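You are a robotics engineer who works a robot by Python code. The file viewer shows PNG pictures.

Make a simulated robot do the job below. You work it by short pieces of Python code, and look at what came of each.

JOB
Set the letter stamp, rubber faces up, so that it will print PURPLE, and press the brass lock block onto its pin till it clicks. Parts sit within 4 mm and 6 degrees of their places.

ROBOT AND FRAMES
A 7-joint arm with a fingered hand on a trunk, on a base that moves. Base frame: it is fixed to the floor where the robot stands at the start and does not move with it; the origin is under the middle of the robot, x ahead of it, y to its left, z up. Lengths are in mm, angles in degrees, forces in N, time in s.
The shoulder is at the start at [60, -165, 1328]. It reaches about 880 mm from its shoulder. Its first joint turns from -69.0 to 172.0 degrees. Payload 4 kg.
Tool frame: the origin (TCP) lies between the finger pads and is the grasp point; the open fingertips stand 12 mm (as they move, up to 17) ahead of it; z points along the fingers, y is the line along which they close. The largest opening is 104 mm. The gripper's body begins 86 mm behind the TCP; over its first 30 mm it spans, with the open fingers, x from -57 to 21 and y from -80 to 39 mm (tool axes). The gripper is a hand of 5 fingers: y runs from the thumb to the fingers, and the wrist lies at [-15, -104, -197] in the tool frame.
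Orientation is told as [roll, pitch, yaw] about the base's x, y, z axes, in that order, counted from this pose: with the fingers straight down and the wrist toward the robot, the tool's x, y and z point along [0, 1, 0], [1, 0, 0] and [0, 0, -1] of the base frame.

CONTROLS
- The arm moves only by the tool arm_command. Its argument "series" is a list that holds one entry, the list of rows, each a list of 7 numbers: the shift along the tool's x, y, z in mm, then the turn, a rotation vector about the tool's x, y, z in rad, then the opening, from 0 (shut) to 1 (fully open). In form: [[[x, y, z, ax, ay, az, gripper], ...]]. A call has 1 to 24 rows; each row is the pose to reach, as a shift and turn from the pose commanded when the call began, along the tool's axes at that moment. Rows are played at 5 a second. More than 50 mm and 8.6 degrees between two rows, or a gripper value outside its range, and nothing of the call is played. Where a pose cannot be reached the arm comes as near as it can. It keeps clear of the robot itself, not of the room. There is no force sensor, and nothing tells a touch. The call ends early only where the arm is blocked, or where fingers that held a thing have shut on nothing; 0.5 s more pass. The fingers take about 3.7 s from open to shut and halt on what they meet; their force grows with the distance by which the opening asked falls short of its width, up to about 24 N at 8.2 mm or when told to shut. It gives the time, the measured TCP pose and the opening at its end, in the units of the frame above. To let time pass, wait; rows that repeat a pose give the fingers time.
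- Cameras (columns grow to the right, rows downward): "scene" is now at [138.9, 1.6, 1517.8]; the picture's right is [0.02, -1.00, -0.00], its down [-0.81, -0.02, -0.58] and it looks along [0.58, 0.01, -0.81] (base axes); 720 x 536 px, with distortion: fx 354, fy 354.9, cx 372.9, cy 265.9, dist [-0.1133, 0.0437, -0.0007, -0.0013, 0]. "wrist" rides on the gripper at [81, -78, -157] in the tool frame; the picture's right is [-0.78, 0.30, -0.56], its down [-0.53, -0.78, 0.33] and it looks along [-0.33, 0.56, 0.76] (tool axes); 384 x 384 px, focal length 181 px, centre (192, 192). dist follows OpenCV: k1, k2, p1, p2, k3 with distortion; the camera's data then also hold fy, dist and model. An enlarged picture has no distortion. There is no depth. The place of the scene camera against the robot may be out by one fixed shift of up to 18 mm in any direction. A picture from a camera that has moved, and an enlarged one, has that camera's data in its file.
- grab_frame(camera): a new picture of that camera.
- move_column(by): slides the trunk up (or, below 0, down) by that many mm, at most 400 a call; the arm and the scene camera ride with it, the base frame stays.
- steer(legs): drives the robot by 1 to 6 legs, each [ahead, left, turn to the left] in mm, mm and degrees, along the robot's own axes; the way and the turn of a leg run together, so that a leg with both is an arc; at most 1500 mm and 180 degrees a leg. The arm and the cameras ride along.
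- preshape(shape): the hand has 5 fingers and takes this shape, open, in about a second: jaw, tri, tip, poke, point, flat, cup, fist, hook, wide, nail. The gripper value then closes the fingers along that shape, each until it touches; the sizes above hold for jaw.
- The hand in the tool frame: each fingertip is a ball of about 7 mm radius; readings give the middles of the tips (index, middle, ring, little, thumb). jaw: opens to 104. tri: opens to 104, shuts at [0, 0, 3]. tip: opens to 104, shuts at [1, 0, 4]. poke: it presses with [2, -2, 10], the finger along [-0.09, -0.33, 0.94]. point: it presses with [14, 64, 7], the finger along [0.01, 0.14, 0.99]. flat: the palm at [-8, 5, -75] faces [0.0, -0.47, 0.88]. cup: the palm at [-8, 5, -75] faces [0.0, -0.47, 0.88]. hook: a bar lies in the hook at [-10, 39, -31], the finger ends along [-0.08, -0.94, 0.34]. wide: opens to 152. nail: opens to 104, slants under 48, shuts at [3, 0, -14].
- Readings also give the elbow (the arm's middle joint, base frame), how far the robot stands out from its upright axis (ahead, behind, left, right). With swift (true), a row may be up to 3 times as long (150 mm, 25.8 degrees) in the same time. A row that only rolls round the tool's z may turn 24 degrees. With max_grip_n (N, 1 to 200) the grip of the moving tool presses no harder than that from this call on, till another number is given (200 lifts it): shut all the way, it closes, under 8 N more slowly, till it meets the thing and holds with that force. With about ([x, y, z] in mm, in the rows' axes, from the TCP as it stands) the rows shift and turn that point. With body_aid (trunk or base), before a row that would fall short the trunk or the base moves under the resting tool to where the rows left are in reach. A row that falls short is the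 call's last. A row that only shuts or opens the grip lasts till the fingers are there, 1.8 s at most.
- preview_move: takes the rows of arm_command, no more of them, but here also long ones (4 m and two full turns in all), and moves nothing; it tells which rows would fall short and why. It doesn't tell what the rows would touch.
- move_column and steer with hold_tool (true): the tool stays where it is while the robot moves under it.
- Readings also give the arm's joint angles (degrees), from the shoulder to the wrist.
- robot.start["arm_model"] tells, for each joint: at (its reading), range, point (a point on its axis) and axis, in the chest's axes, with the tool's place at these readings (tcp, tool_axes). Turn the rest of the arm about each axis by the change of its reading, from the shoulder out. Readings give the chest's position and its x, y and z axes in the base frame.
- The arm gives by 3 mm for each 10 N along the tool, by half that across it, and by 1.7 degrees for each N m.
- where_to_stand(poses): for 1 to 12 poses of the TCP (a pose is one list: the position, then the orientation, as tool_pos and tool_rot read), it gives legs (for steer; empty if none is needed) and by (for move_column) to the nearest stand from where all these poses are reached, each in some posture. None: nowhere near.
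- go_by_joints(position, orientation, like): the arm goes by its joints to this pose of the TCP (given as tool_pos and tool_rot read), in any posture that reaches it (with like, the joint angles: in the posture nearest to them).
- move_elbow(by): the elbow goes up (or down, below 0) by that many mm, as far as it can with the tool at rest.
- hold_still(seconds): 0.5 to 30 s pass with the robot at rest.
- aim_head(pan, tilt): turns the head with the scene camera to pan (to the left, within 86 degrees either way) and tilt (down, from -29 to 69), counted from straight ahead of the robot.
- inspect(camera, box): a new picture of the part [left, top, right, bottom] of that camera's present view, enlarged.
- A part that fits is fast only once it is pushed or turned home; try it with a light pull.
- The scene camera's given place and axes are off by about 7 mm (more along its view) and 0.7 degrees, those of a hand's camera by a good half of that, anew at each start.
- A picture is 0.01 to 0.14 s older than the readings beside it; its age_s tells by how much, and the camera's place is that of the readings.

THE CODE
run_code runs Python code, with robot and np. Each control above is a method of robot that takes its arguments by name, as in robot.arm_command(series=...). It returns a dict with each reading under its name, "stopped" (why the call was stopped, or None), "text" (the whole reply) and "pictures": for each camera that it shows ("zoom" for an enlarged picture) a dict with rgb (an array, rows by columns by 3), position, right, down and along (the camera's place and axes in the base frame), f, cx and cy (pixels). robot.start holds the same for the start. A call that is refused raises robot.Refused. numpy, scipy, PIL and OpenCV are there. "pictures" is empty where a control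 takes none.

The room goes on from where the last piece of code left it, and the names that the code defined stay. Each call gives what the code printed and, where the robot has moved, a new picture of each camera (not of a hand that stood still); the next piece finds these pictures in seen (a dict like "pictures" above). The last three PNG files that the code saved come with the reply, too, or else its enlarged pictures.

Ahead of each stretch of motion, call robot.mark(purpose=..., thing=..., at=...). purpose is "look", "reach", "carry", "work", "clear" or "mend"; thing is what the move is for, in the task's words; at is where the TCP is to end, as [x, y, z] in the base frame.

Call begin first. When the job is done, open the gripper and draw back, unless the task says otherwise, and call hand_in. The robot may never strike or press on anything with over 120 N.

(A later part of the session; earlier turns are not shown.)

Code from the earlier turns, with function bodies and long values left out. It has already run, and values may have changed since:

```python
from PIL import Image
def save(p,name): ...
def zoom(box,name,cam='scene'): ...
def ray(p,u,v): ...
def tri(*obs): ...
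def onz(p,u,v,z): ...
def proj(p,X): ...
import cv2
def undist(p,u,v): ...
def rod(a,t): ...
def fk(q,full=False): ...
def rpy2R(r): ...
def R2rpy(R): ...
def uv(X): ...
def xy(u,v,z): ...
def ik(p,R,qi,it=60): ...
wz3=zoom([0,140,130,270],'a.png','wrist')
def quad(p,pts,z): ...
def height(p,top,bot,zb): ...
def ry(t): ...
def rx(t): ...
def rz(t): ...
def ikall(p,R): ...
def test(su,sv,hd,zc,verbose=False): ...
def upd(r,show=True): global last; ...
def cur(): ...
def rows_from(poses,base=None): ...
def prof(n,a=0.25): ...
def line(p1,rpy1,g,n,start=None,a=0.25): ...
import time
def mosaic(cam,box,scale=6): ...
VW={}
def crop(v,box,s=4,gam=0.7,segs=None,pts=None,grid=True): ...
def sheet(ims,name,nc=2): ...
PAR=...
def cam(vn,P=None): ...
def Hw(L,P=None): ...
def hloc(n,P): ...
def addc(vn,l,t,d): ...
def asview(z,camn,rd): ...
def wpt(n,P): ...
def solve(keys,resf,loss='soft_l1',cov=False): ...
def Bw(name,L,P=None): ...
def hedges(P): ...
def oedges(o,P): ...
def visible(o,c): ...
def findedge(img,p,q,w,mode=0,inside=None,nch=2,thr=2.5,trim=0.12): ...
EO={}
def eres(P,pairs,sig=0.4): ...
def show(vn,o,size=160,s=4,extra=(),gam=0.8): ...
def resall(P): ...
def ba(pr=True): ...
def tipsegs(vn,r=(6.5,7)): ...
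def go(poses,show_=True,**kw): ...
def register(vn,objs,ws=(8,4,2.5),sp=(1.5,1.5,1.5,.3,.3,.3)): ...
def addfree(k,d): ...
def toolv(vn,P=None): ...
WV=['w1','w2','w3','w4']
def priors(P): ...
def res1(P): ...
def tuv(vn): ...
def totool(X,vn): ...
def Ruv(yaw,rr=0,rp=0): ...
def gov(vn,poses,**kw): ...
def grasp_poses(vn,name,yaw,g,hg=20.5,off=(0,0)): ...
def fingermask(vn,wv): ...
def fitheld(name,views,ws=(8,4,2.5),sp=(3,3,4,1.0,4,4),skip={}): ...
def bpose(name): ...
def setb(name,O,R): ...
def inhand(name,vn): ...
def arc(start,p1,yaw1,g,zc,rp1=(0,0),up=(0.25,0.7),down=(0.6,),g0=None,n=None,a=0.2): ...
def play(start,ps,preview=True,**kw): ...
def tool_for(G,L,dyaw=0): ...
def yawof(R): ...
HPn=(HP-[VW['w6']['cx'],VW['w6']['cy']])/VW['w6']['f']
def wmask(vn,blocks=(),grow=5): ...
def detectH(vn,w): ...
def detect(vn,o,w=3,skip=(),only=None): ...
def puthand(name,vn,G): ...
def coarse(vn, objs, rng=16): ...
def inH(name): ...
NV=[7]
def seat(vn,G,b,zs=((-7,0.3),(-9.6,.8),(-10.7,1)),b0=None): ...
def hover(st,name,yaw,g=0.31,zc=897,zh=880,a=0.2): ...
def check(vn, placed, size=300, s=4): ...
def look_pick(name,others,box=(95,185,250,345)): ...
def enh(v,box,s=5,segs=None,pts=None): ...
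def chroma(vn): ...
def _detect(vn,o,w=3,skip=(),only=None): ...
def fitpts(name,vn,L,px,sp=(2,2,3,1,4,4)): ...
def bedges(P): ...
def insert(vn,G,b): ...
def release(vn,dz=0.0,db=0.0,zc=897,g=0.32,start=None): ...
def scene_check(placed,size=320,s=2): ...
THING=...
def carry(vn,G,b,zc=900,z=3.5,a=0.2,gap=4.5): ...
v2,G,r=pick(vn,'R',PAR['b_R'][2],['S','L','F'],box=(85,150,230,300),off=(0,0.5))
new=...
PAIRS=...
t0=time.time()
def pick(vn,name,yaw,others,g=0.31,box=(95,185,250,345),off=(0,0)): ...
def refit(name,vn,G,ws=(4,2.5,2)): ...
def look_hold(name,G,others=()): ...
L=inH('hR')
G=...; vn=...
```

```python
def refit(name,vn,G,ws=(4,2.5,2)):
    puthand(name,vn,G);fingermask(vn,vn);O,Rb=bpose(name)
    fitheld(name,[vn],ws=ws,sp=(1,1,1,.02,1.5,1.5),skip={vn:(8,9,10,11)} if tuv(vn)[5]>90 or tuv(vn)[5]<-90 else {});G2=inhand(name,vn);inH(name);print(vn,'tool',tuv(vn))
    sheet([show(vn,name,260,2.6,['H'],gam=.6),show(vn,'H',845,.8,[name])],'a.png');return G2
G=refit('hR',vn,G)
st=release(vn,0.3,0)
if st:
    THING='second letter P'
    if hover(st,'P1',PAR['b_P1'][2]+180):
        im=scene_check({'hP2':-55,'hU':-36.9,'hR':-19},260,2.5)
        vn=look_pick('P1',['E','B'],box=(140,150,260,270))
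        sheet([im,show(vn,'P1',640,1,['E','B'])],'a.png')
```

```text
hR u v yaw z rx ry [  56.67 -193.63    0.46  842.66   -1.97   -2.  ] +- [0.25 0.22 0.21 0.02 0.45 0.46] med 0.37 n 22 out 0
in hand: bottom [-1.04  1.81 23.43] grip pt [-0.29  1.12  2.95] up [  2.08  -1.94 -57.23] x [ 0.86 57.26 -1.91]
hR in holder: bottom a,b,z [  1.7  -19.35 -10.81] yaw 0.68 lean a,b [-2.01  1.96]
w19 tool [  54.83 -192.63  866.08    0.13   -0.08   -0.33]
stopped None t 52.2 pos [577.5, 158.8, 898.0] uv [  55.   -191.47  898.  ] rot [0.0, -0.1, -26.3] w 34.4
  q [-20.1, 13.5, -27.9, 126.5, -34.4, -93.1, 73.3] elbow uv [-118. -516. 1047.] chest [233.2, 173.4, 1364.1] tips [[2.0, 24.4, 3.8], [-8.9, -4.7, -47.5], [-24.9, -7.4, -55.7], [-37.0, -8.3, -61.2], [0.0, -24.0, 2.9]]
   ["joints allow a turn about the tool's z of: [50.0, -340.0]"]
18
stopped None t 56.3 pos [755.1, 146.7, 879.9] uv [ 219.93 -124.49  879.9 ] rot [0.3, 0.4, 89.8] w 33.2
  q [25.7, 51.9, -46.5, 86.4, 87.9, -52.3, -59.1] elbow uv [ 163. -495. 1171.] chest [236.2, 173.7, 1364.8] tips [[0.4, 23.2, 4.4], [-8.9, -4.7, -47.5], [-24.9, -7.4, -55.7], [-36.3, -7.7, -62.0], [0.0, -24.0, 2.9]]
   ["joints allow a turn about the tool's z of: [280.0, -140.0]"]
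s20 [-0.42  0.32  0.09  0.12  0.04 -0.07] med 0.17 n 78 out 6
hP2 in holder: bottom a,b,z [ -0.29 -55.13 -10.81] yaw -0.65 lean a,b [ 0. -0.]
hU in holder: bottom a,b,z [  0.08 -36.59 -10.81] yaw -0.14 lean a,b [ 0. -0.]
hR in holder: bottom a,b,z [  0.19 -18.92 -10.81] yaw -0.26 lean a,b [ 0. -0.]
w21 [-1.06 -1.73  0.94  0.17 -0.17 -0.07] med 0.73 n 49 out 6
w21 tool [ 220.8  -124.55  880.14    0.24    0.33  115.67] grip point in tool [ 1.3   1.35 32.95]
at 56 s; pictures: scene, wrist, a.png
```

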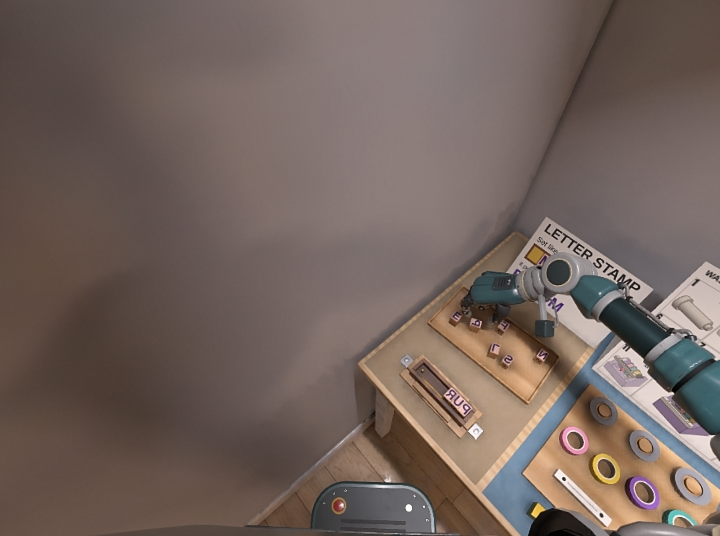

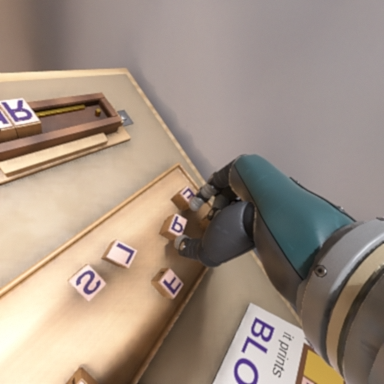

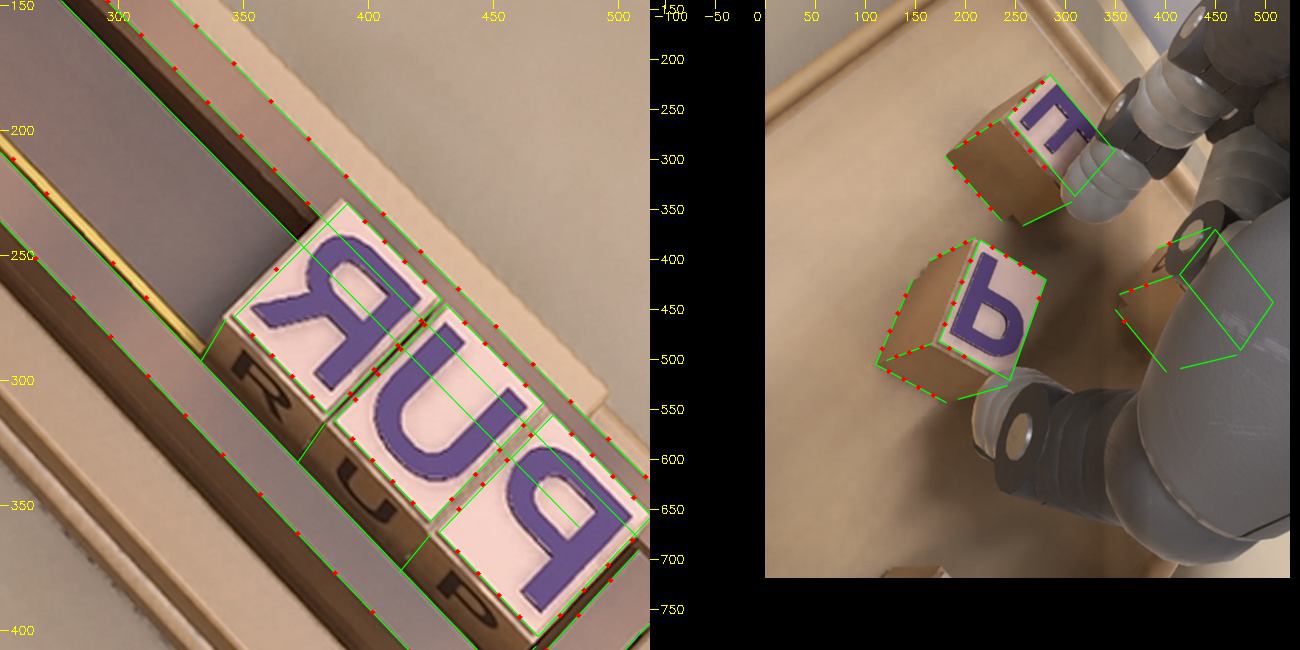

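```python
vn=look_pick('P1',['E','L','S','F'],box=(62,175,215,310))
v2,G,r=pick(vn,'P1',PAR['b_P1'][2]+180,['L','S','F'],g=0.28,box=(50,175,215,320),off=(0,-0.5))
if r and 18<r['grip_width']<23 and np.linalg.norm(G[0]-[0,0,23])<2.5:
    if carry(v2,G,-0.9):
        vn,G=look_hold('hP1',G,others=['hP2','hU','hR'])
```

```text
w22 [-0.21 -1.51  1.24  0.09  0.01  0.03] med 0.68 n 100 out 13
w22 tool [ 220.92 -124.32  880.07    0.41    0.41  115.78] grip point in tool [ 1.4   1.25 32.89]
stopped None t 59.4 pos [753.8, 146.7, 851.8] uv [ 218.76 -125.06  851.8 ] rot [-0.1, 0.2, 89.8] w 22.0
  q [24.1, 49.4, -46.8, 82.3, 87.9, -50.2, -63.0] elbow uv [ 154. -487. 1159.] chest [236.1, 173.8, 1364.8] tips [[1.2, 16.8, 4.4], [-8.3, -4.0, -57.3], [-24.7, -6.0, -65.4], [-35.9, -7.8, -69.6], [-0.4, -16.4, 3.0]]
   ["joints allow a turn about the tool's z of: [270.0, -140.0]"]
w23 [ 1.48  0.92  1.04  0.12 -0.06  0.1 ] med 0.79 n 72 out 3
[ 219.   -124.12  -64.41]
hP1 u v yaw z rx ry [ 218.9  -123.94  -63.21  827.28   -1.28   -0.29] +- [0.07 0.16 0.18 0.02 0.46 0.23] med 0.55 n 30 out 1
in hand: bottom [-0.33  0.68 23.5 ] grip pt [-0.48  1.09  3.  ] up [ -0.4    1.14 -57.29] x [ -1.01 -57.28  -1.13]
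w23 tool [ 218.84 -124.66  850.78   -0.1     0.14  115.79]
14 [  56.16 -171.19  880.44] 178.84201522492108 [-0.4  -1.14]
stopped None t 62.6 pos [586.9, 178.2, 879.8] uv [  54.94 -169.91  879.8 ] rot [-0.3, -1.4, 152.7] w 22.0
  q [28.3, 47.5, -59.0, 99.6, 88.3, -78.1, -95.1] elbow uv [ 157. -467. 1153.] chest [235.4, 171.0, 1363.7] tips [[1.2, 16.8, 4.4], [-7.0, -2.2, -59.5], [-24.7, -4.2, -66.1], [-37.0, -6.4, -71.3], [1.2, -17.5, 2.3]]
   ["joints allow a turn about the tool's z of: [190.0, -160.0]"]
w24 [ 1.32  2.41  0.3   0.11 -0.01 -0.09] med 0.32 n 26 out 0
hP1 u v yaw z rx ry [  52.86 -167.77   -1.41  856.18    0.04   -0.27] +- [0.2  0.19 0.23 0.02 0.4  0.46] med 0.32 n 22 out 0
in hand: bottom [-0.04  0.66 23.49] grip pt [-0.19  1.24  3.  ] up [ -0.43   1.62 -57.28] x [  0.07 -57.28  -1.62]
hP1 in holder: bottom a,b,z [-2.17  6.5   2.72] yaw -1.25 lean a,b [-0.27 -0.04]
w24 tool [  54.08 -168.03  879.65   -0.48   -1.35  178.68]
at 63 s; pictures: scene, wrist, b.png, a.png
```

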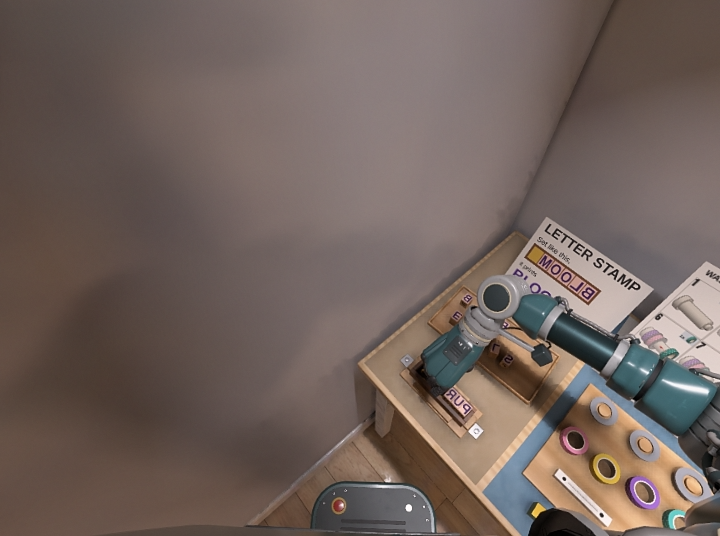

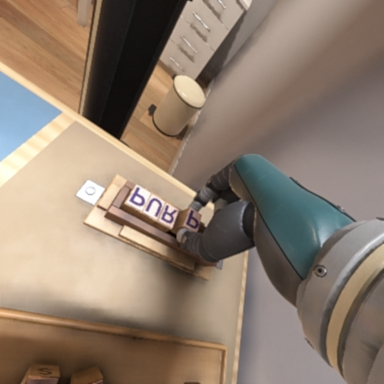

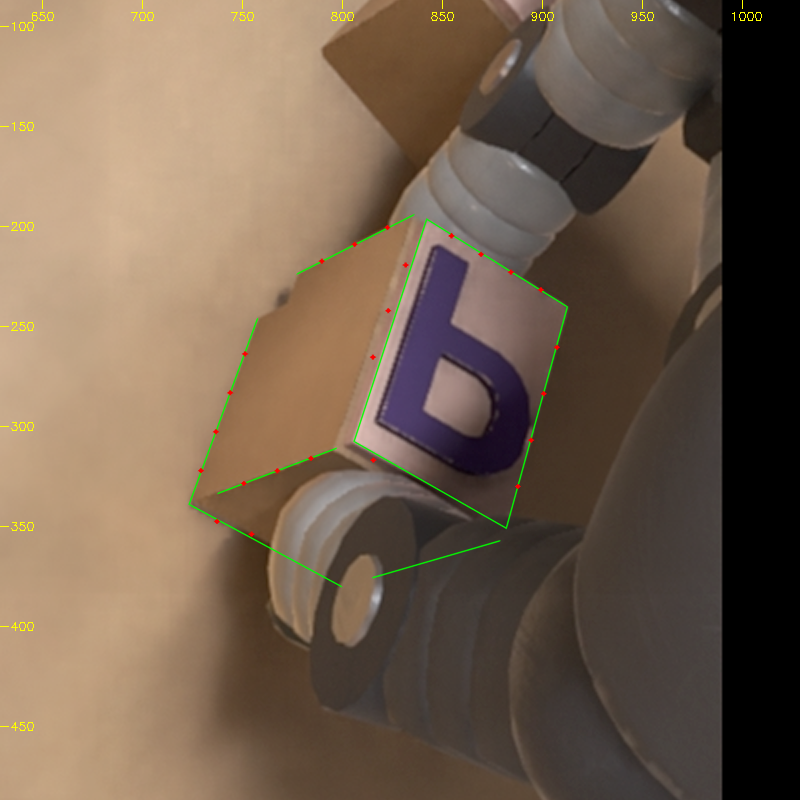

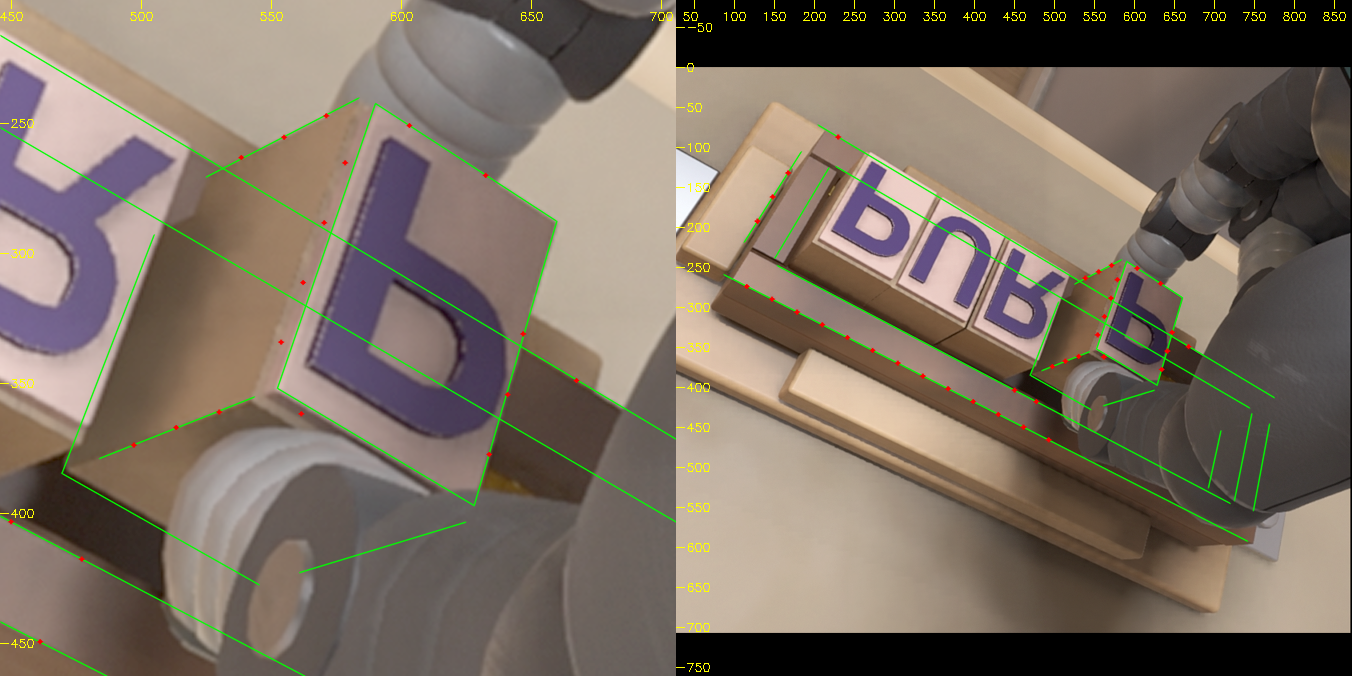

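```python
def reg_hold(vn,name,G,others):
    PAR['v_'+vn]=np.zeros(6)
    away=not(-90<tuv(vn)[5]<90)
    puthand(name,vn,G);wmask(vn,[name]);coarse(vn,['H']+(list(others) if away else []));puthand(name,vn,G);wmask(vn,[name,*others],3)
    register(vn,['H'],(3,2.5,2),sp=(1.2,1.2,.6,.15,.15,.15))
def look_hold(name,G,others=()):
    vn='w%d'%NV[0];NV[0]+=1
    g=robot.grab_frame(camera='wrist')['pictures']['wrist'];p=proj(g,np.vstack([oedges('H',PAR).reshape(-1,3)]))
    box=[int(x) for x in np.r_[np.maximum(0,np.minimum(p.min(0)-14,[160,195])),np.maximum(p.max(0)+14,[215,245])]]
    VW[vn]=mosaic('wrist',box);reg_hold(vn,name,G,others)
    return vn,refit(name,vn,G)
reg_hold(vn,'hP1',G,['hP2','hU','hR']);G=refit('hP1',vn,G)
def seen_in(vn,names):
    wmask(vn)
    for n in names:
        PAR['b_t']=PAR['b_'+n].copy();b0=PAR['b_t'].copy()
        for w in (3,2):
            detect(vn,'t',w,only=[0,1,2,3]);solve(['b_t'],lambda P:np.concatenate(eres(P,[(vn,'t')])+[(P['b_t']-b0)/[1,2,2,.01,.01,.01]]))
        print(n,end=' ');inH('t')
seen_in(vn,['hP2','hU','hR'])
```

```text
w24 [ 0.48  0.75  0.24  0.09  0.   -0.08] med 0.19 n 27 out 0
hP1 u v yaw z rx ry [  52.54 -169.33   -1.17  856.09    0.75   -0.79] +- [0.3  0.29 0.49 0.02 0.6  0.53] med 0.71 n 22 out 2
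in hand: bottom [-0.4   0.96 23.5 ] grip pt [-0.29  1.72  3.02] up [  0.3    2.12 -57.26] x [ -0.15 -57.26  -2.12]
hP1 in holder: bottom a,b,z [-2.49  4.93  2.63] yaw -1.02 lean a,b [-0.78 -0.75]
w24 tool [  54.04 -169.96  879.56   -0.46   -1.35  178.69]
hP2 t in holder: bottom a,b,z [ -0.28 -54.8  -10.81] yaw -1.17 lean a,b [-0.  0.]
hU t in holder: bottom a,b,z [  0.05 -36.64 -10.81] yaw -0.27 lean a,b [-0.  0.]
hR t in holder: bottom a,b,z [ -0.17 -19.03 -10.81] yaw -0.71 lean a,b [-0.  0.]
at 63 s; pictures: a.png
```

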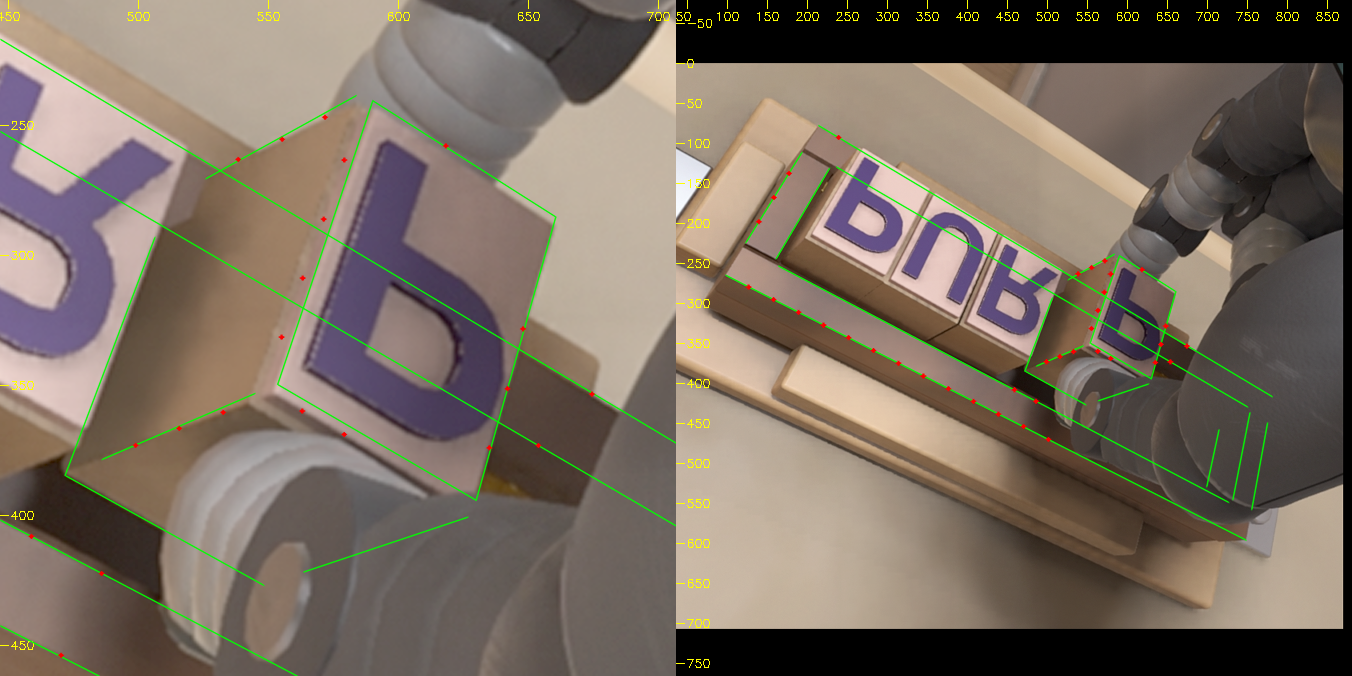

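```python
_fm=fingermask
def fingermask(vn,wv):
    _fm(vn,wv)
    if VW[vn]['cam']=='wrist':
        v=VW[vn];m=v['mask'];P=(HPn*v['f']+[v['cx'],v['cy']]);cv2.fillPoly(m,[P[[0,1,2,3,4,-3,-2,-1]].astype(np.int32)],1);v['mask']=cv2.dilate(m,np.ones((7,7),np.uint8))
Rg=np.array([[0.07,-57.28,-1.62],[0,0,0],[-0.43,1.62,-57.28]]).T/57.3;Rg[:,1]=np.cross(Rg[:,2],Rg[:,0]);u_,_,w_=np.linalg.svd(Rg)
G=(np.array([-0.04,0.66,23.49]),u_@w_)
puthand('hP1',vn,G);fingermask(vn,vn);fitheld('hP1',[vn],ws=(2.5,2),sp=(1,1,1,.02,1.5,1.5),skip={vn:(10,)});G=inhand('hP1',vn);inH('hP1')
c=cam(vn);E=proj(c,oedges('hP1',PAR))
Image.fromarray(enh(VW[vn],[450,220,680,420],5,[E[i] for i in visible('hP1',c)],EO[vn,'hP1'][1])).save('a.png')
print(proj(c,Bw('hP1',[12,-9,0]))-[c['cx'],c['cy']],np.array([303,487])-[VW['w6']['cx'],VW['w6']['cy']])
```

```text
hP1 u v yaw z rx ry [  52.4  -169.49   -1.33  856.1     0.48    0.84] +- [0.16 0.18 0.2  0.02 0.36 0.42] med 0.45 n 22 out 1
in hand: bottom [-0.24  1.1  23.5 ] grip pt [-0.25  1.28  3.  ] up [ -0.    0.5 -57.3] x [  0.  -57.3  -0.5]
hP1 in holder: bottom a,b,z [-2.63  4.78  2.63] yaw -1.16 lean a,b [ 0.85 -0.48]
[-129.18  234.13] [-128.5  235.5]
at 63 s; pictures: a.png
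```

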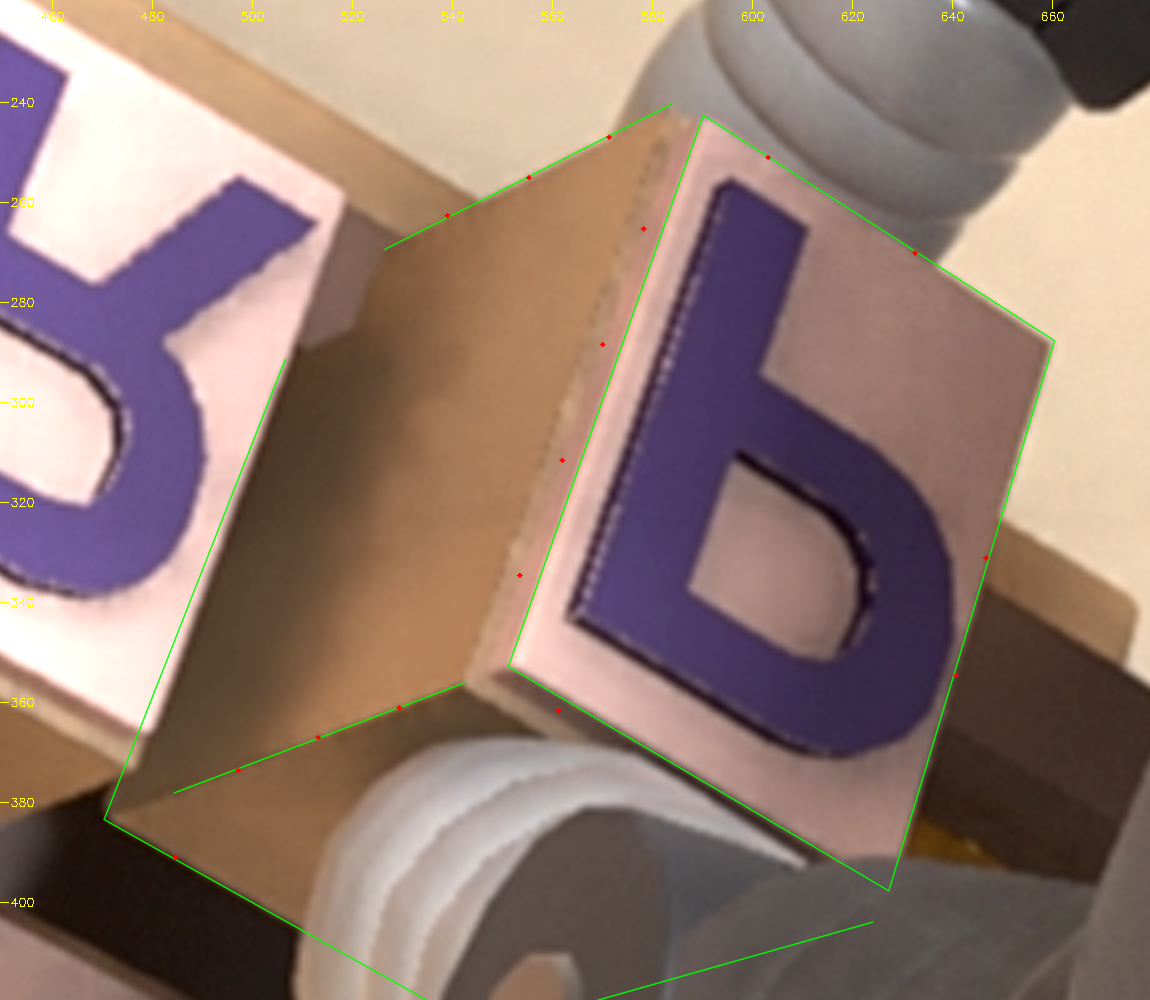

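```python
VD=np.array([-.45,.43,1]);G=(G[0]-0.7*VD,G[1])
def insert(vn,G,b):
    ps=[(*tool_for(G,[0,b+d,z]),0.0) for d,z in ((3.2,3.2),(2.4,2.2),(2.1,0.6),(2,-1.2),(1.8,-3.8),(1.3,-7),(.5,-9.8),(0,-10.8))]
    return play(toolv(vn),ps)
insert(vn,G,-1.0)
vn,G=look_hold('hP1',G,others=['hP2','hU','hR'])
seen_in(vn,['hP2','hU','hR'])
```

```text
stopped None t 64.4 pos [586.4, 172.1, 865.9] uv [  57.17 -175.61  865.9 ] rot [-0.1, -0.4, 153.7] w 22.0
  q [27.8, 47.1, -59.8, 98.3, 86.7, -77.7, -96.6] elbow uv [ 156. -467. 1152.] chest [235.4, 171.0, 1363.7] tips [[1.2, 16.8, 4.4], [-7.0, -2.2, -59.5], [-24.7, -4.2, -66.1], [-37.0, -6.4, -71.3], [1.2, -17.5, 2.3]]
   ["joints allow a turn about the tool's z of: [180.0, -160.0]"]
w25 [-0.22  1.49 -0.1   0.03 -0.01 -0.03] med 0.18 n 24 out 0
hP1 u v yaw z rx ry [  55.54 -176.51   -0.11  843.67   -4.43   -1.18] +- [0.21 0.18 0.4  0.02 0.42 0.4 ] med 0.67 n 23 out 3
in hand: bottom [ 1.77  0.72 22.8 ] grip pt [0.15 1.26 2.37] up [ -4.54   1.52 -57.1 ] x [ -0.31 -57.28  -1.5 ]
hP1 in holder: bottom a,b,z [ 0.53 -2.23 -9.8 ] yaw 0.14 lean a,b [-1.19  4.42]
w25 tool [  56.39 -174.79  866.46   -0.12   -0.31  179.67]
hP2 t in holder: bottom a,b,z [ -0.31 -54.75 -10.81] yaw -0.8 lean a,b [0. 0.]
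hU t in holder: bottom a,b,z [  0.08 -36.6  -10.81] yaw -0.81 lean a,b [0. 0.]
hR t in holder: bottom a,b,z [  0.19 -18.48 -10.81] yaw -0.25 lean a,b [ 0. -0.]
at 64 s; pictures: scene, wrist, a.png
```

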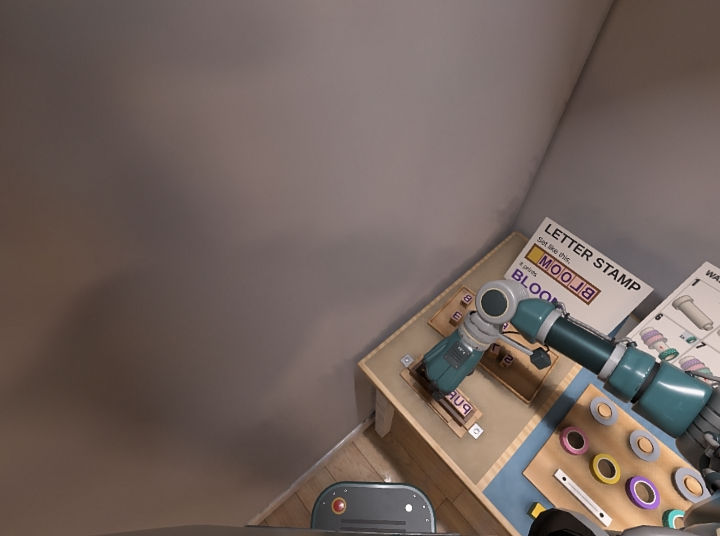

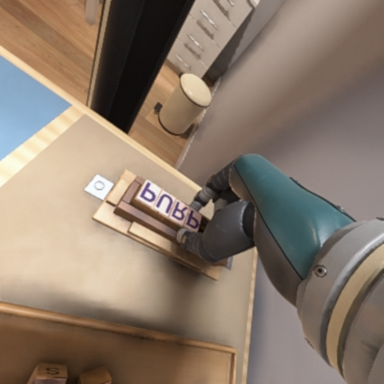

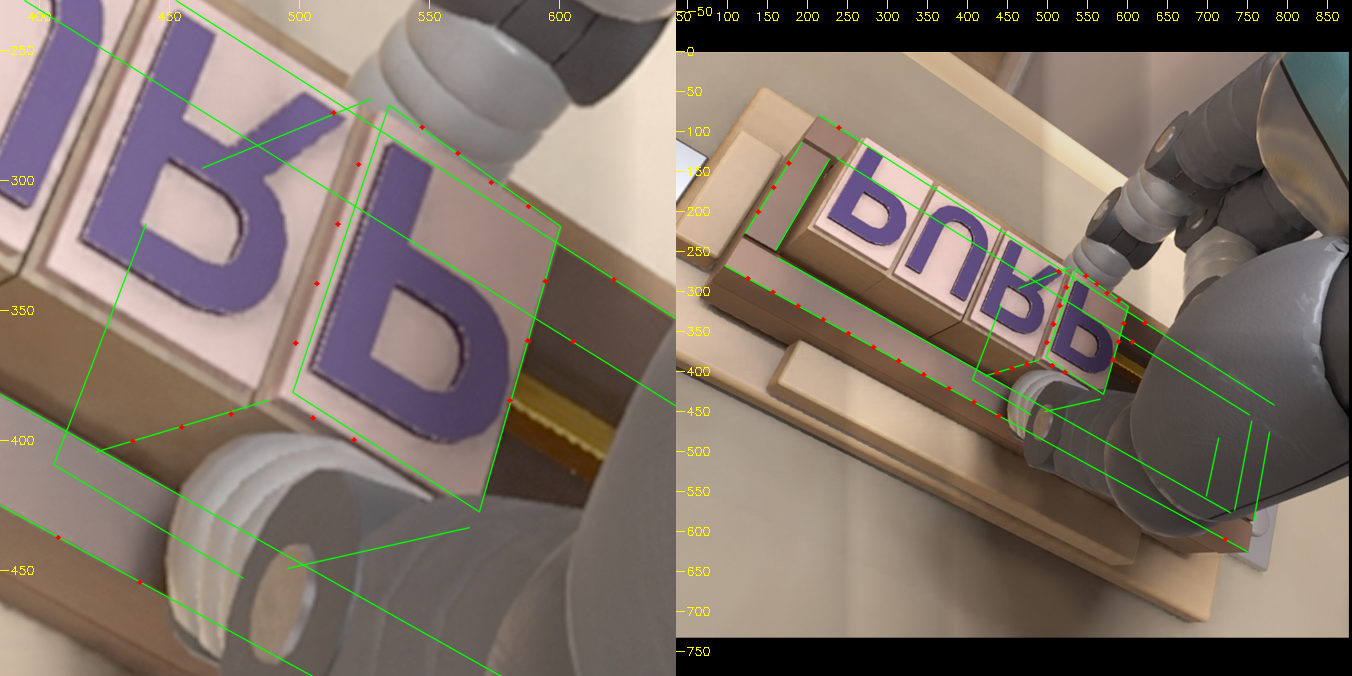

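```python
st=release(vn,0.6,-0.2)
if st:
    THING='letter L'
    if hover(st,'L',PAR['b_L'][2]-180):
        im=scene_check({'hP2':-55,'hU':-36.9,'hR':-18.8,'hP1':-0.7},260,2.5)
        vn=look_pick('L',['E','B','F'],box=(60,130,230,270))
        sheet([im,show(vn,'L',640,1,['E','B','F'])],'a.png')
```

```text
stopped None t 66.8 pos [585.6, 172.4, 895.4] uv [  56.32 -175.69  895.4 ] rot [-0.1, -0.3, 153.7] w 35.0
  q [29.0, 49.1, -58.5, 102.9, 88.2, -79.7, -93.3] elbow uv [ 161. -473. 1164.] chest [235.5, 171.0, 1363.7] tips [[-0.3, 24.3, 4.0], [-9.7, -3.7, -46.7], [-24.5, -7.1, -56.5], [-36.8, -7.6, -61.5], [0.4, -24.0, 2.8]]
   ["joints allow a turn about the tool's z of: [210.0, -160.0]"]
24
stopped None t 71.8 pos [711.3, 93.1, 880.9] uv [ 204.06 -191.86  880.9 ] rot [0.1, 0.1, -2.0] w 32.9
  q [-10.7, 35.7, -16.9, 115.3, -0.2, -69.0, 55.8] elbow uv [  19. -553. 1085.] chest [233.8, 172.5, 1364.6] tips [[1.1, 23.2, 3.3], [-9.7, -3.7, -46.7], [-25.1, -7.0, -55.3], [-36.8, -7.6, -61.5], [0.4, -24.0, 2.8]]
   ["joints allow a turn about the tool's z of: [110.0, -240.0]"]
s26 [-0.36  0.27  0.08  0.12  0.04 -0.07] med 0.19 n 71 out 2
hP2 in holder: bottom a,b,z [ -0.29 -55.14 -10.81] yaw -0.64 lean a,b [ 0. -0.]
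hU in holder: bottom a,b,z [  0.09 -36.62 -10.81] yaw -0.21 lean a,b [ 0. -0.]
hR in holder: bottom a,b,z [  0.2  -18.53 -10.81] yaw -1.11 lean a,b [0. 0.]
hP1 in holder: bottom a,b,z [  0.13  -0.01 -10.81] yaw 0.23 lean a,b [ 0. -0.]
w27 [-0.17 -0.5  -0.54 -0.04  0.17 -0.03] med 0.82 n 91 out 8
w27 tool [ 203.49 -191.97  880.25    0.18    0.23   24.11] grip point in tool [ 0.73  0.73 33.07]
at 72 s; pictures: scene, wrist, a.png
```

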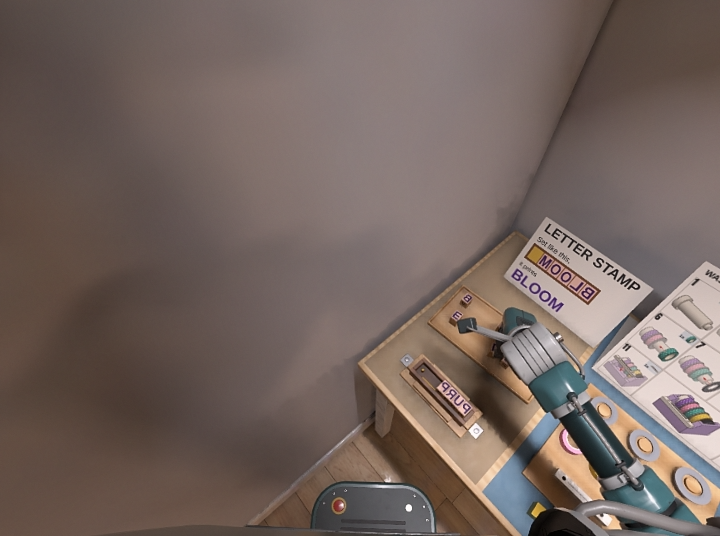

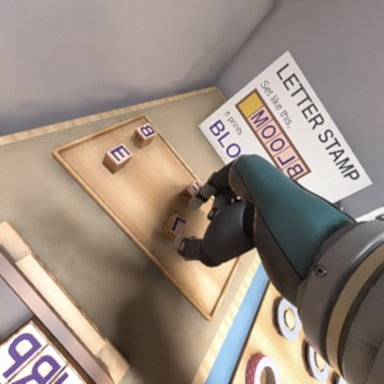

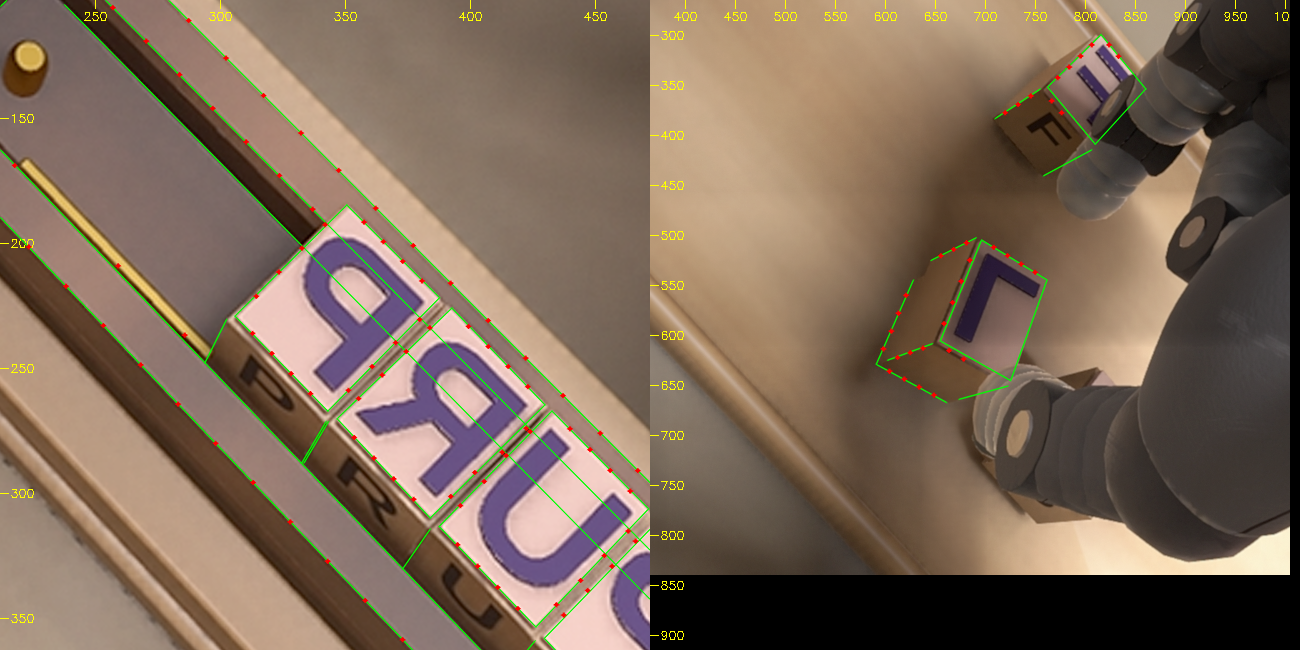

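```python
v2,G,r=pick(vn,'L',PAR['b_L'][2]-180,['E','B','F'],box=(80,90,230,260))
if r and 18<r['grip_width']<23 and np.linalg.norm(G[0]-[0,0,23])<2.5:
    G=(G[0]-0.6*VD,G[1])
    if carry(v2,G,17.8,a=0.13):
        vn,G=look_hold('hL',G,others=['hP2','hU','hR','hP1'])
        seen_in(vn,['hP2','hU','hR','hP1'])
```

```text
stopped None t 74.6 pos [712.5, 95.4, 849.4] uv [ 204.13 -189.27  849.4 ] rot [-0.4, -0.2, -2.3] w 21.9
  q [-10.6, 33.4, -18.2, 110.2, -3.5, -65.1, 56.6] elbow uv [   9. -544. 1077.] chest [233.7, 172.6, 1364.6] tips [[1.2, 16.4, 3.7], [-7.6, -3.6, -53.3], [-25.0, -6.8, -61.0], [-35.7, -7.6, -66.6], [0.3, -17.6, 3.5]]
   ["joints allow a turn about the tool's z of: [120.0, -60.0]"]
w28 [-0.34  0.39  0.27 -0.25 -0.12  0.13] med 0.47 n 74 out 6
[ 203.69 -190.96  203.81]
hL u v yaw z rx ry [ 203.73 -190.36 -154.63  827.28   -0.05    0.01] +- [0.2  0.09 0.39 0.02 0.29 0.61] med 0.48 n 23 out 1
in hand: bottom [ 0.33  0.14 22.62] grip pt [0.19 0.21 2.12] up [ -0.39   0.21 -57.3 ] x [ -1.81 -57.27  -0.19]
w28 tool [ 203.6  -190.59  849.9    -0.43   -0.18   23.56]
26 [  55.05 -151.52  878.99] 178.0320935625377 [-0.39 -0.21]
stopped None t 75.5 pos [711.9, 94.9, 883.1] uv [ 203.81 -189.98  883.1 ] rot [-0.3, -0.2, -2.4] w 22.1
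  q [-10.6, 34.9, -16.6, 115.8, -1.0, -70.3, 55.4] elbow uv [  16. -550. 1084.] chest [233.6, 172.5, 1364.5] tips [[1.2, 16.4, 3.7], [-9.4, -2.7, -58.6], [-25.4, -5.0, -65.1], [-37.8, -5.8, -70.4], [0.2, -17.2, 1.4]]
   ["joints allow a turn about the tool's z of: [100.0, -240.0]"]
stopped None t 80.8 pos [595.7, 193.6, 879.1] uv [  56.1  -152.21  879.1 ] rot [-0.8, -0.3, 152.2] w 22.5
  q [30.8, 45.6, -60.9, 98.1, 87.5, -77.3, -93.5] elbow uv [ 159. -457. 1150.] chest [235.3, 172.9, 1362.9] tips [[1.2, 16.4, 3.7], [-8.3, -2.3, -57.8], [-25.0, -4.5, -65.9], [-38.0, -5.9, -71.3], [0.2, -17.2, 1.4]]
   ["joints allow a turn about the tool's z of: [200.0, -160.0]"]
w29 [-0.18  0.47 -1.09 -0.01 -0.06  0.01] med 0.27 n 32 out 0
hL u v yaw z rx ry [  55.34 -151.87   -1.08  857.84    0.19   -0.15] +- [0.26 0.19 0.27 0.02 0.39 0.64] med 0.33 n 21 out 0
in hand: bottom [ 0.74  0.21 22.02] grip pt [0.53 0.33 1.52] up [ -0.57   0.36 -57.3 ] x [ -0.82 -57.29  -0.35]
hL in holder: bottom a,b,z [ 0.27 22.4   4.38] yaw -0.92 lean a,b [-0.15 -0.19]
w29 tool [  55.65 -151.44  879.87   -0.77   -0.22  178.11]
hP2 t in holder: bottom a,b,z [ -0.38 -55.38 -10.81] yaw -0.91 lean a,b [ 0. -0.]
hU t in holder: bottom a,b,z [ -0.02 -36.58 -10.81] yaw -0.4 lean a,b [-0. -0.]
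hR t in holder: bottom a,b,z [  0.03 -18.22 -10.81] yaw -1.18 lean a,b [-0.  0.]
hP1 t in holder: bottom a,b,z [ -0.21   0.18 -10.81] yaw -0.22 lean a,b [-0.  0.]
at 81 s; pictures: scene, wrist, b.png, a.png
```

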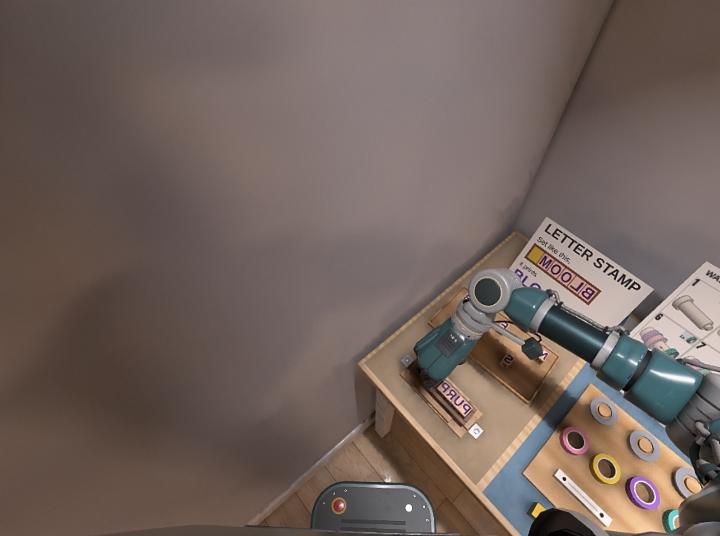

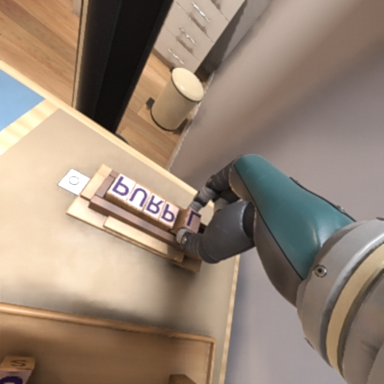

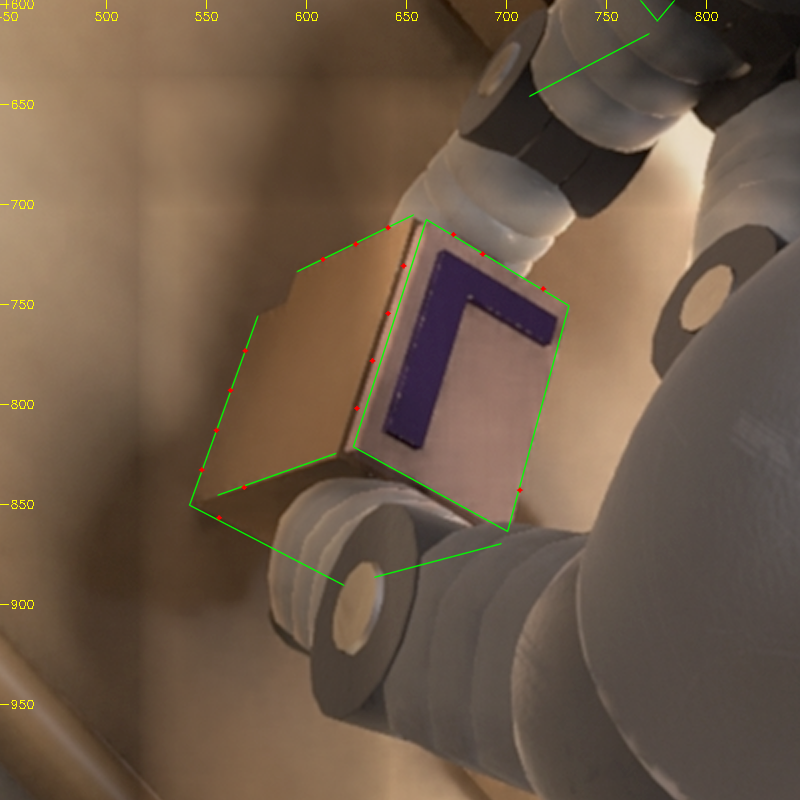

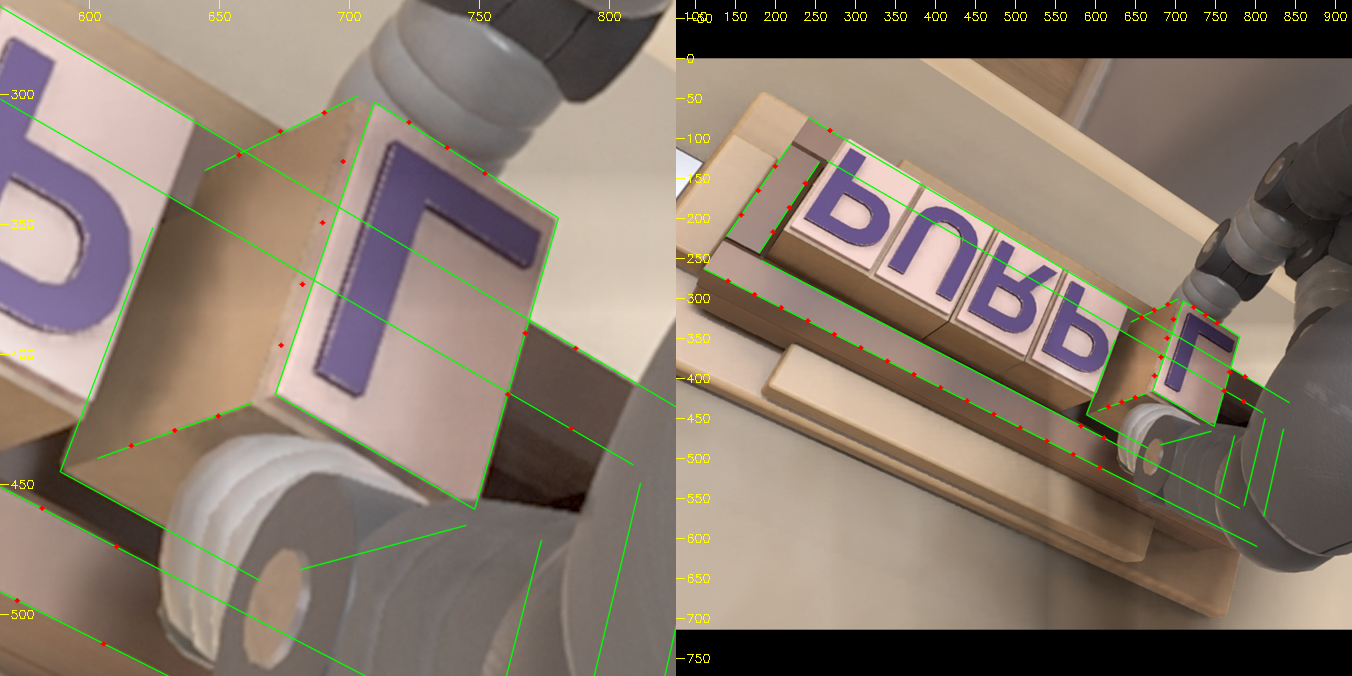

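```python
insert(vn,G,17.2)
vn,G2=look_hold('hL',G,others=['hP2','hU','hR','hP1'])
seen_in(vn,['hP2','hU','hR','hP1'])
VW['sw']=mosaic('scene',[240,350,420,520],scale=4);save(VW['sw'],'b.png')
VW['ww']=asview(wz3,'wrist',robot.start);Image.fromarray(crop(VW['ww'],[0,100,384,300],3,.8)).save('c.png')
```

```text
stopped None t 82.4 pos [594.2, 191.3, 865.0] uv [  55.76 -154.94  865.  ] rot [-0.6, -0.6, 152.9] w 22.4
  q [30.0, 44.8, -61.4, 95.9, 87.3, -76.9, -95.9] elbow uv [ 157. -453. 1150.] chest [235.3, 172.8, 1362.9] tips [[1.2, 16.4, 3.7], [-8.3, -2.3, -57.8], [-25.0, -4.5, -65.9], [-38.0, -5.9, -71.3], [0.2, -17.2, 1.4]]
   ["joints allow a turn about the tool's z of: [190.0, -160.0]"]
w30 [-1.55  0.68 -0.28  0.02 -0.01 -0.04] med 0.13 n 27 out 0
hL u v yaw z rx ry [  56.04 -157.35   -1.58  842.84   -4.04   -2.01] +- [0.24 0.19 0.38 0.02 0.4  0.47] med 0.78 n 21 out 2
in hand: bottom [ 2.17 -0.61 22.  ] grip pt [0.54 0.34 1.59] up [ -4.56   2.65 -57.06] x [  0.27 -57.24  -2.68]
hL in holder: bottom a,b,z [  0.97  16.93 -10.63] yaw -1.28 lean a,b [-2.02  4.03]
w30 tool [  55.68 -155.39  864.86   -0.56   -0.56  178.86]
hP2 t in holder: bottom a,b,z [ -0.27 -55.4  -10.81] yaw -0.94 lean a,b [ 0. -0.]
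hU t in holder: bottom a,b,z [  0.13 -36.67 -10.81] yaw -0.62 lean a,b [ 0. -0.]
hR t in holder: bottom a,b,z [  0.23 -18.37 -10.81] yaw -0.88 lean a,b [0. 0.]
hP1 t in holder: bottom a,b,z [  0.15   0.04 -10.81] yaw -0.28 lean a,b [0. 0.]
at 82 s; pictures: scene, wrist, a.png, b.png, c.png
```

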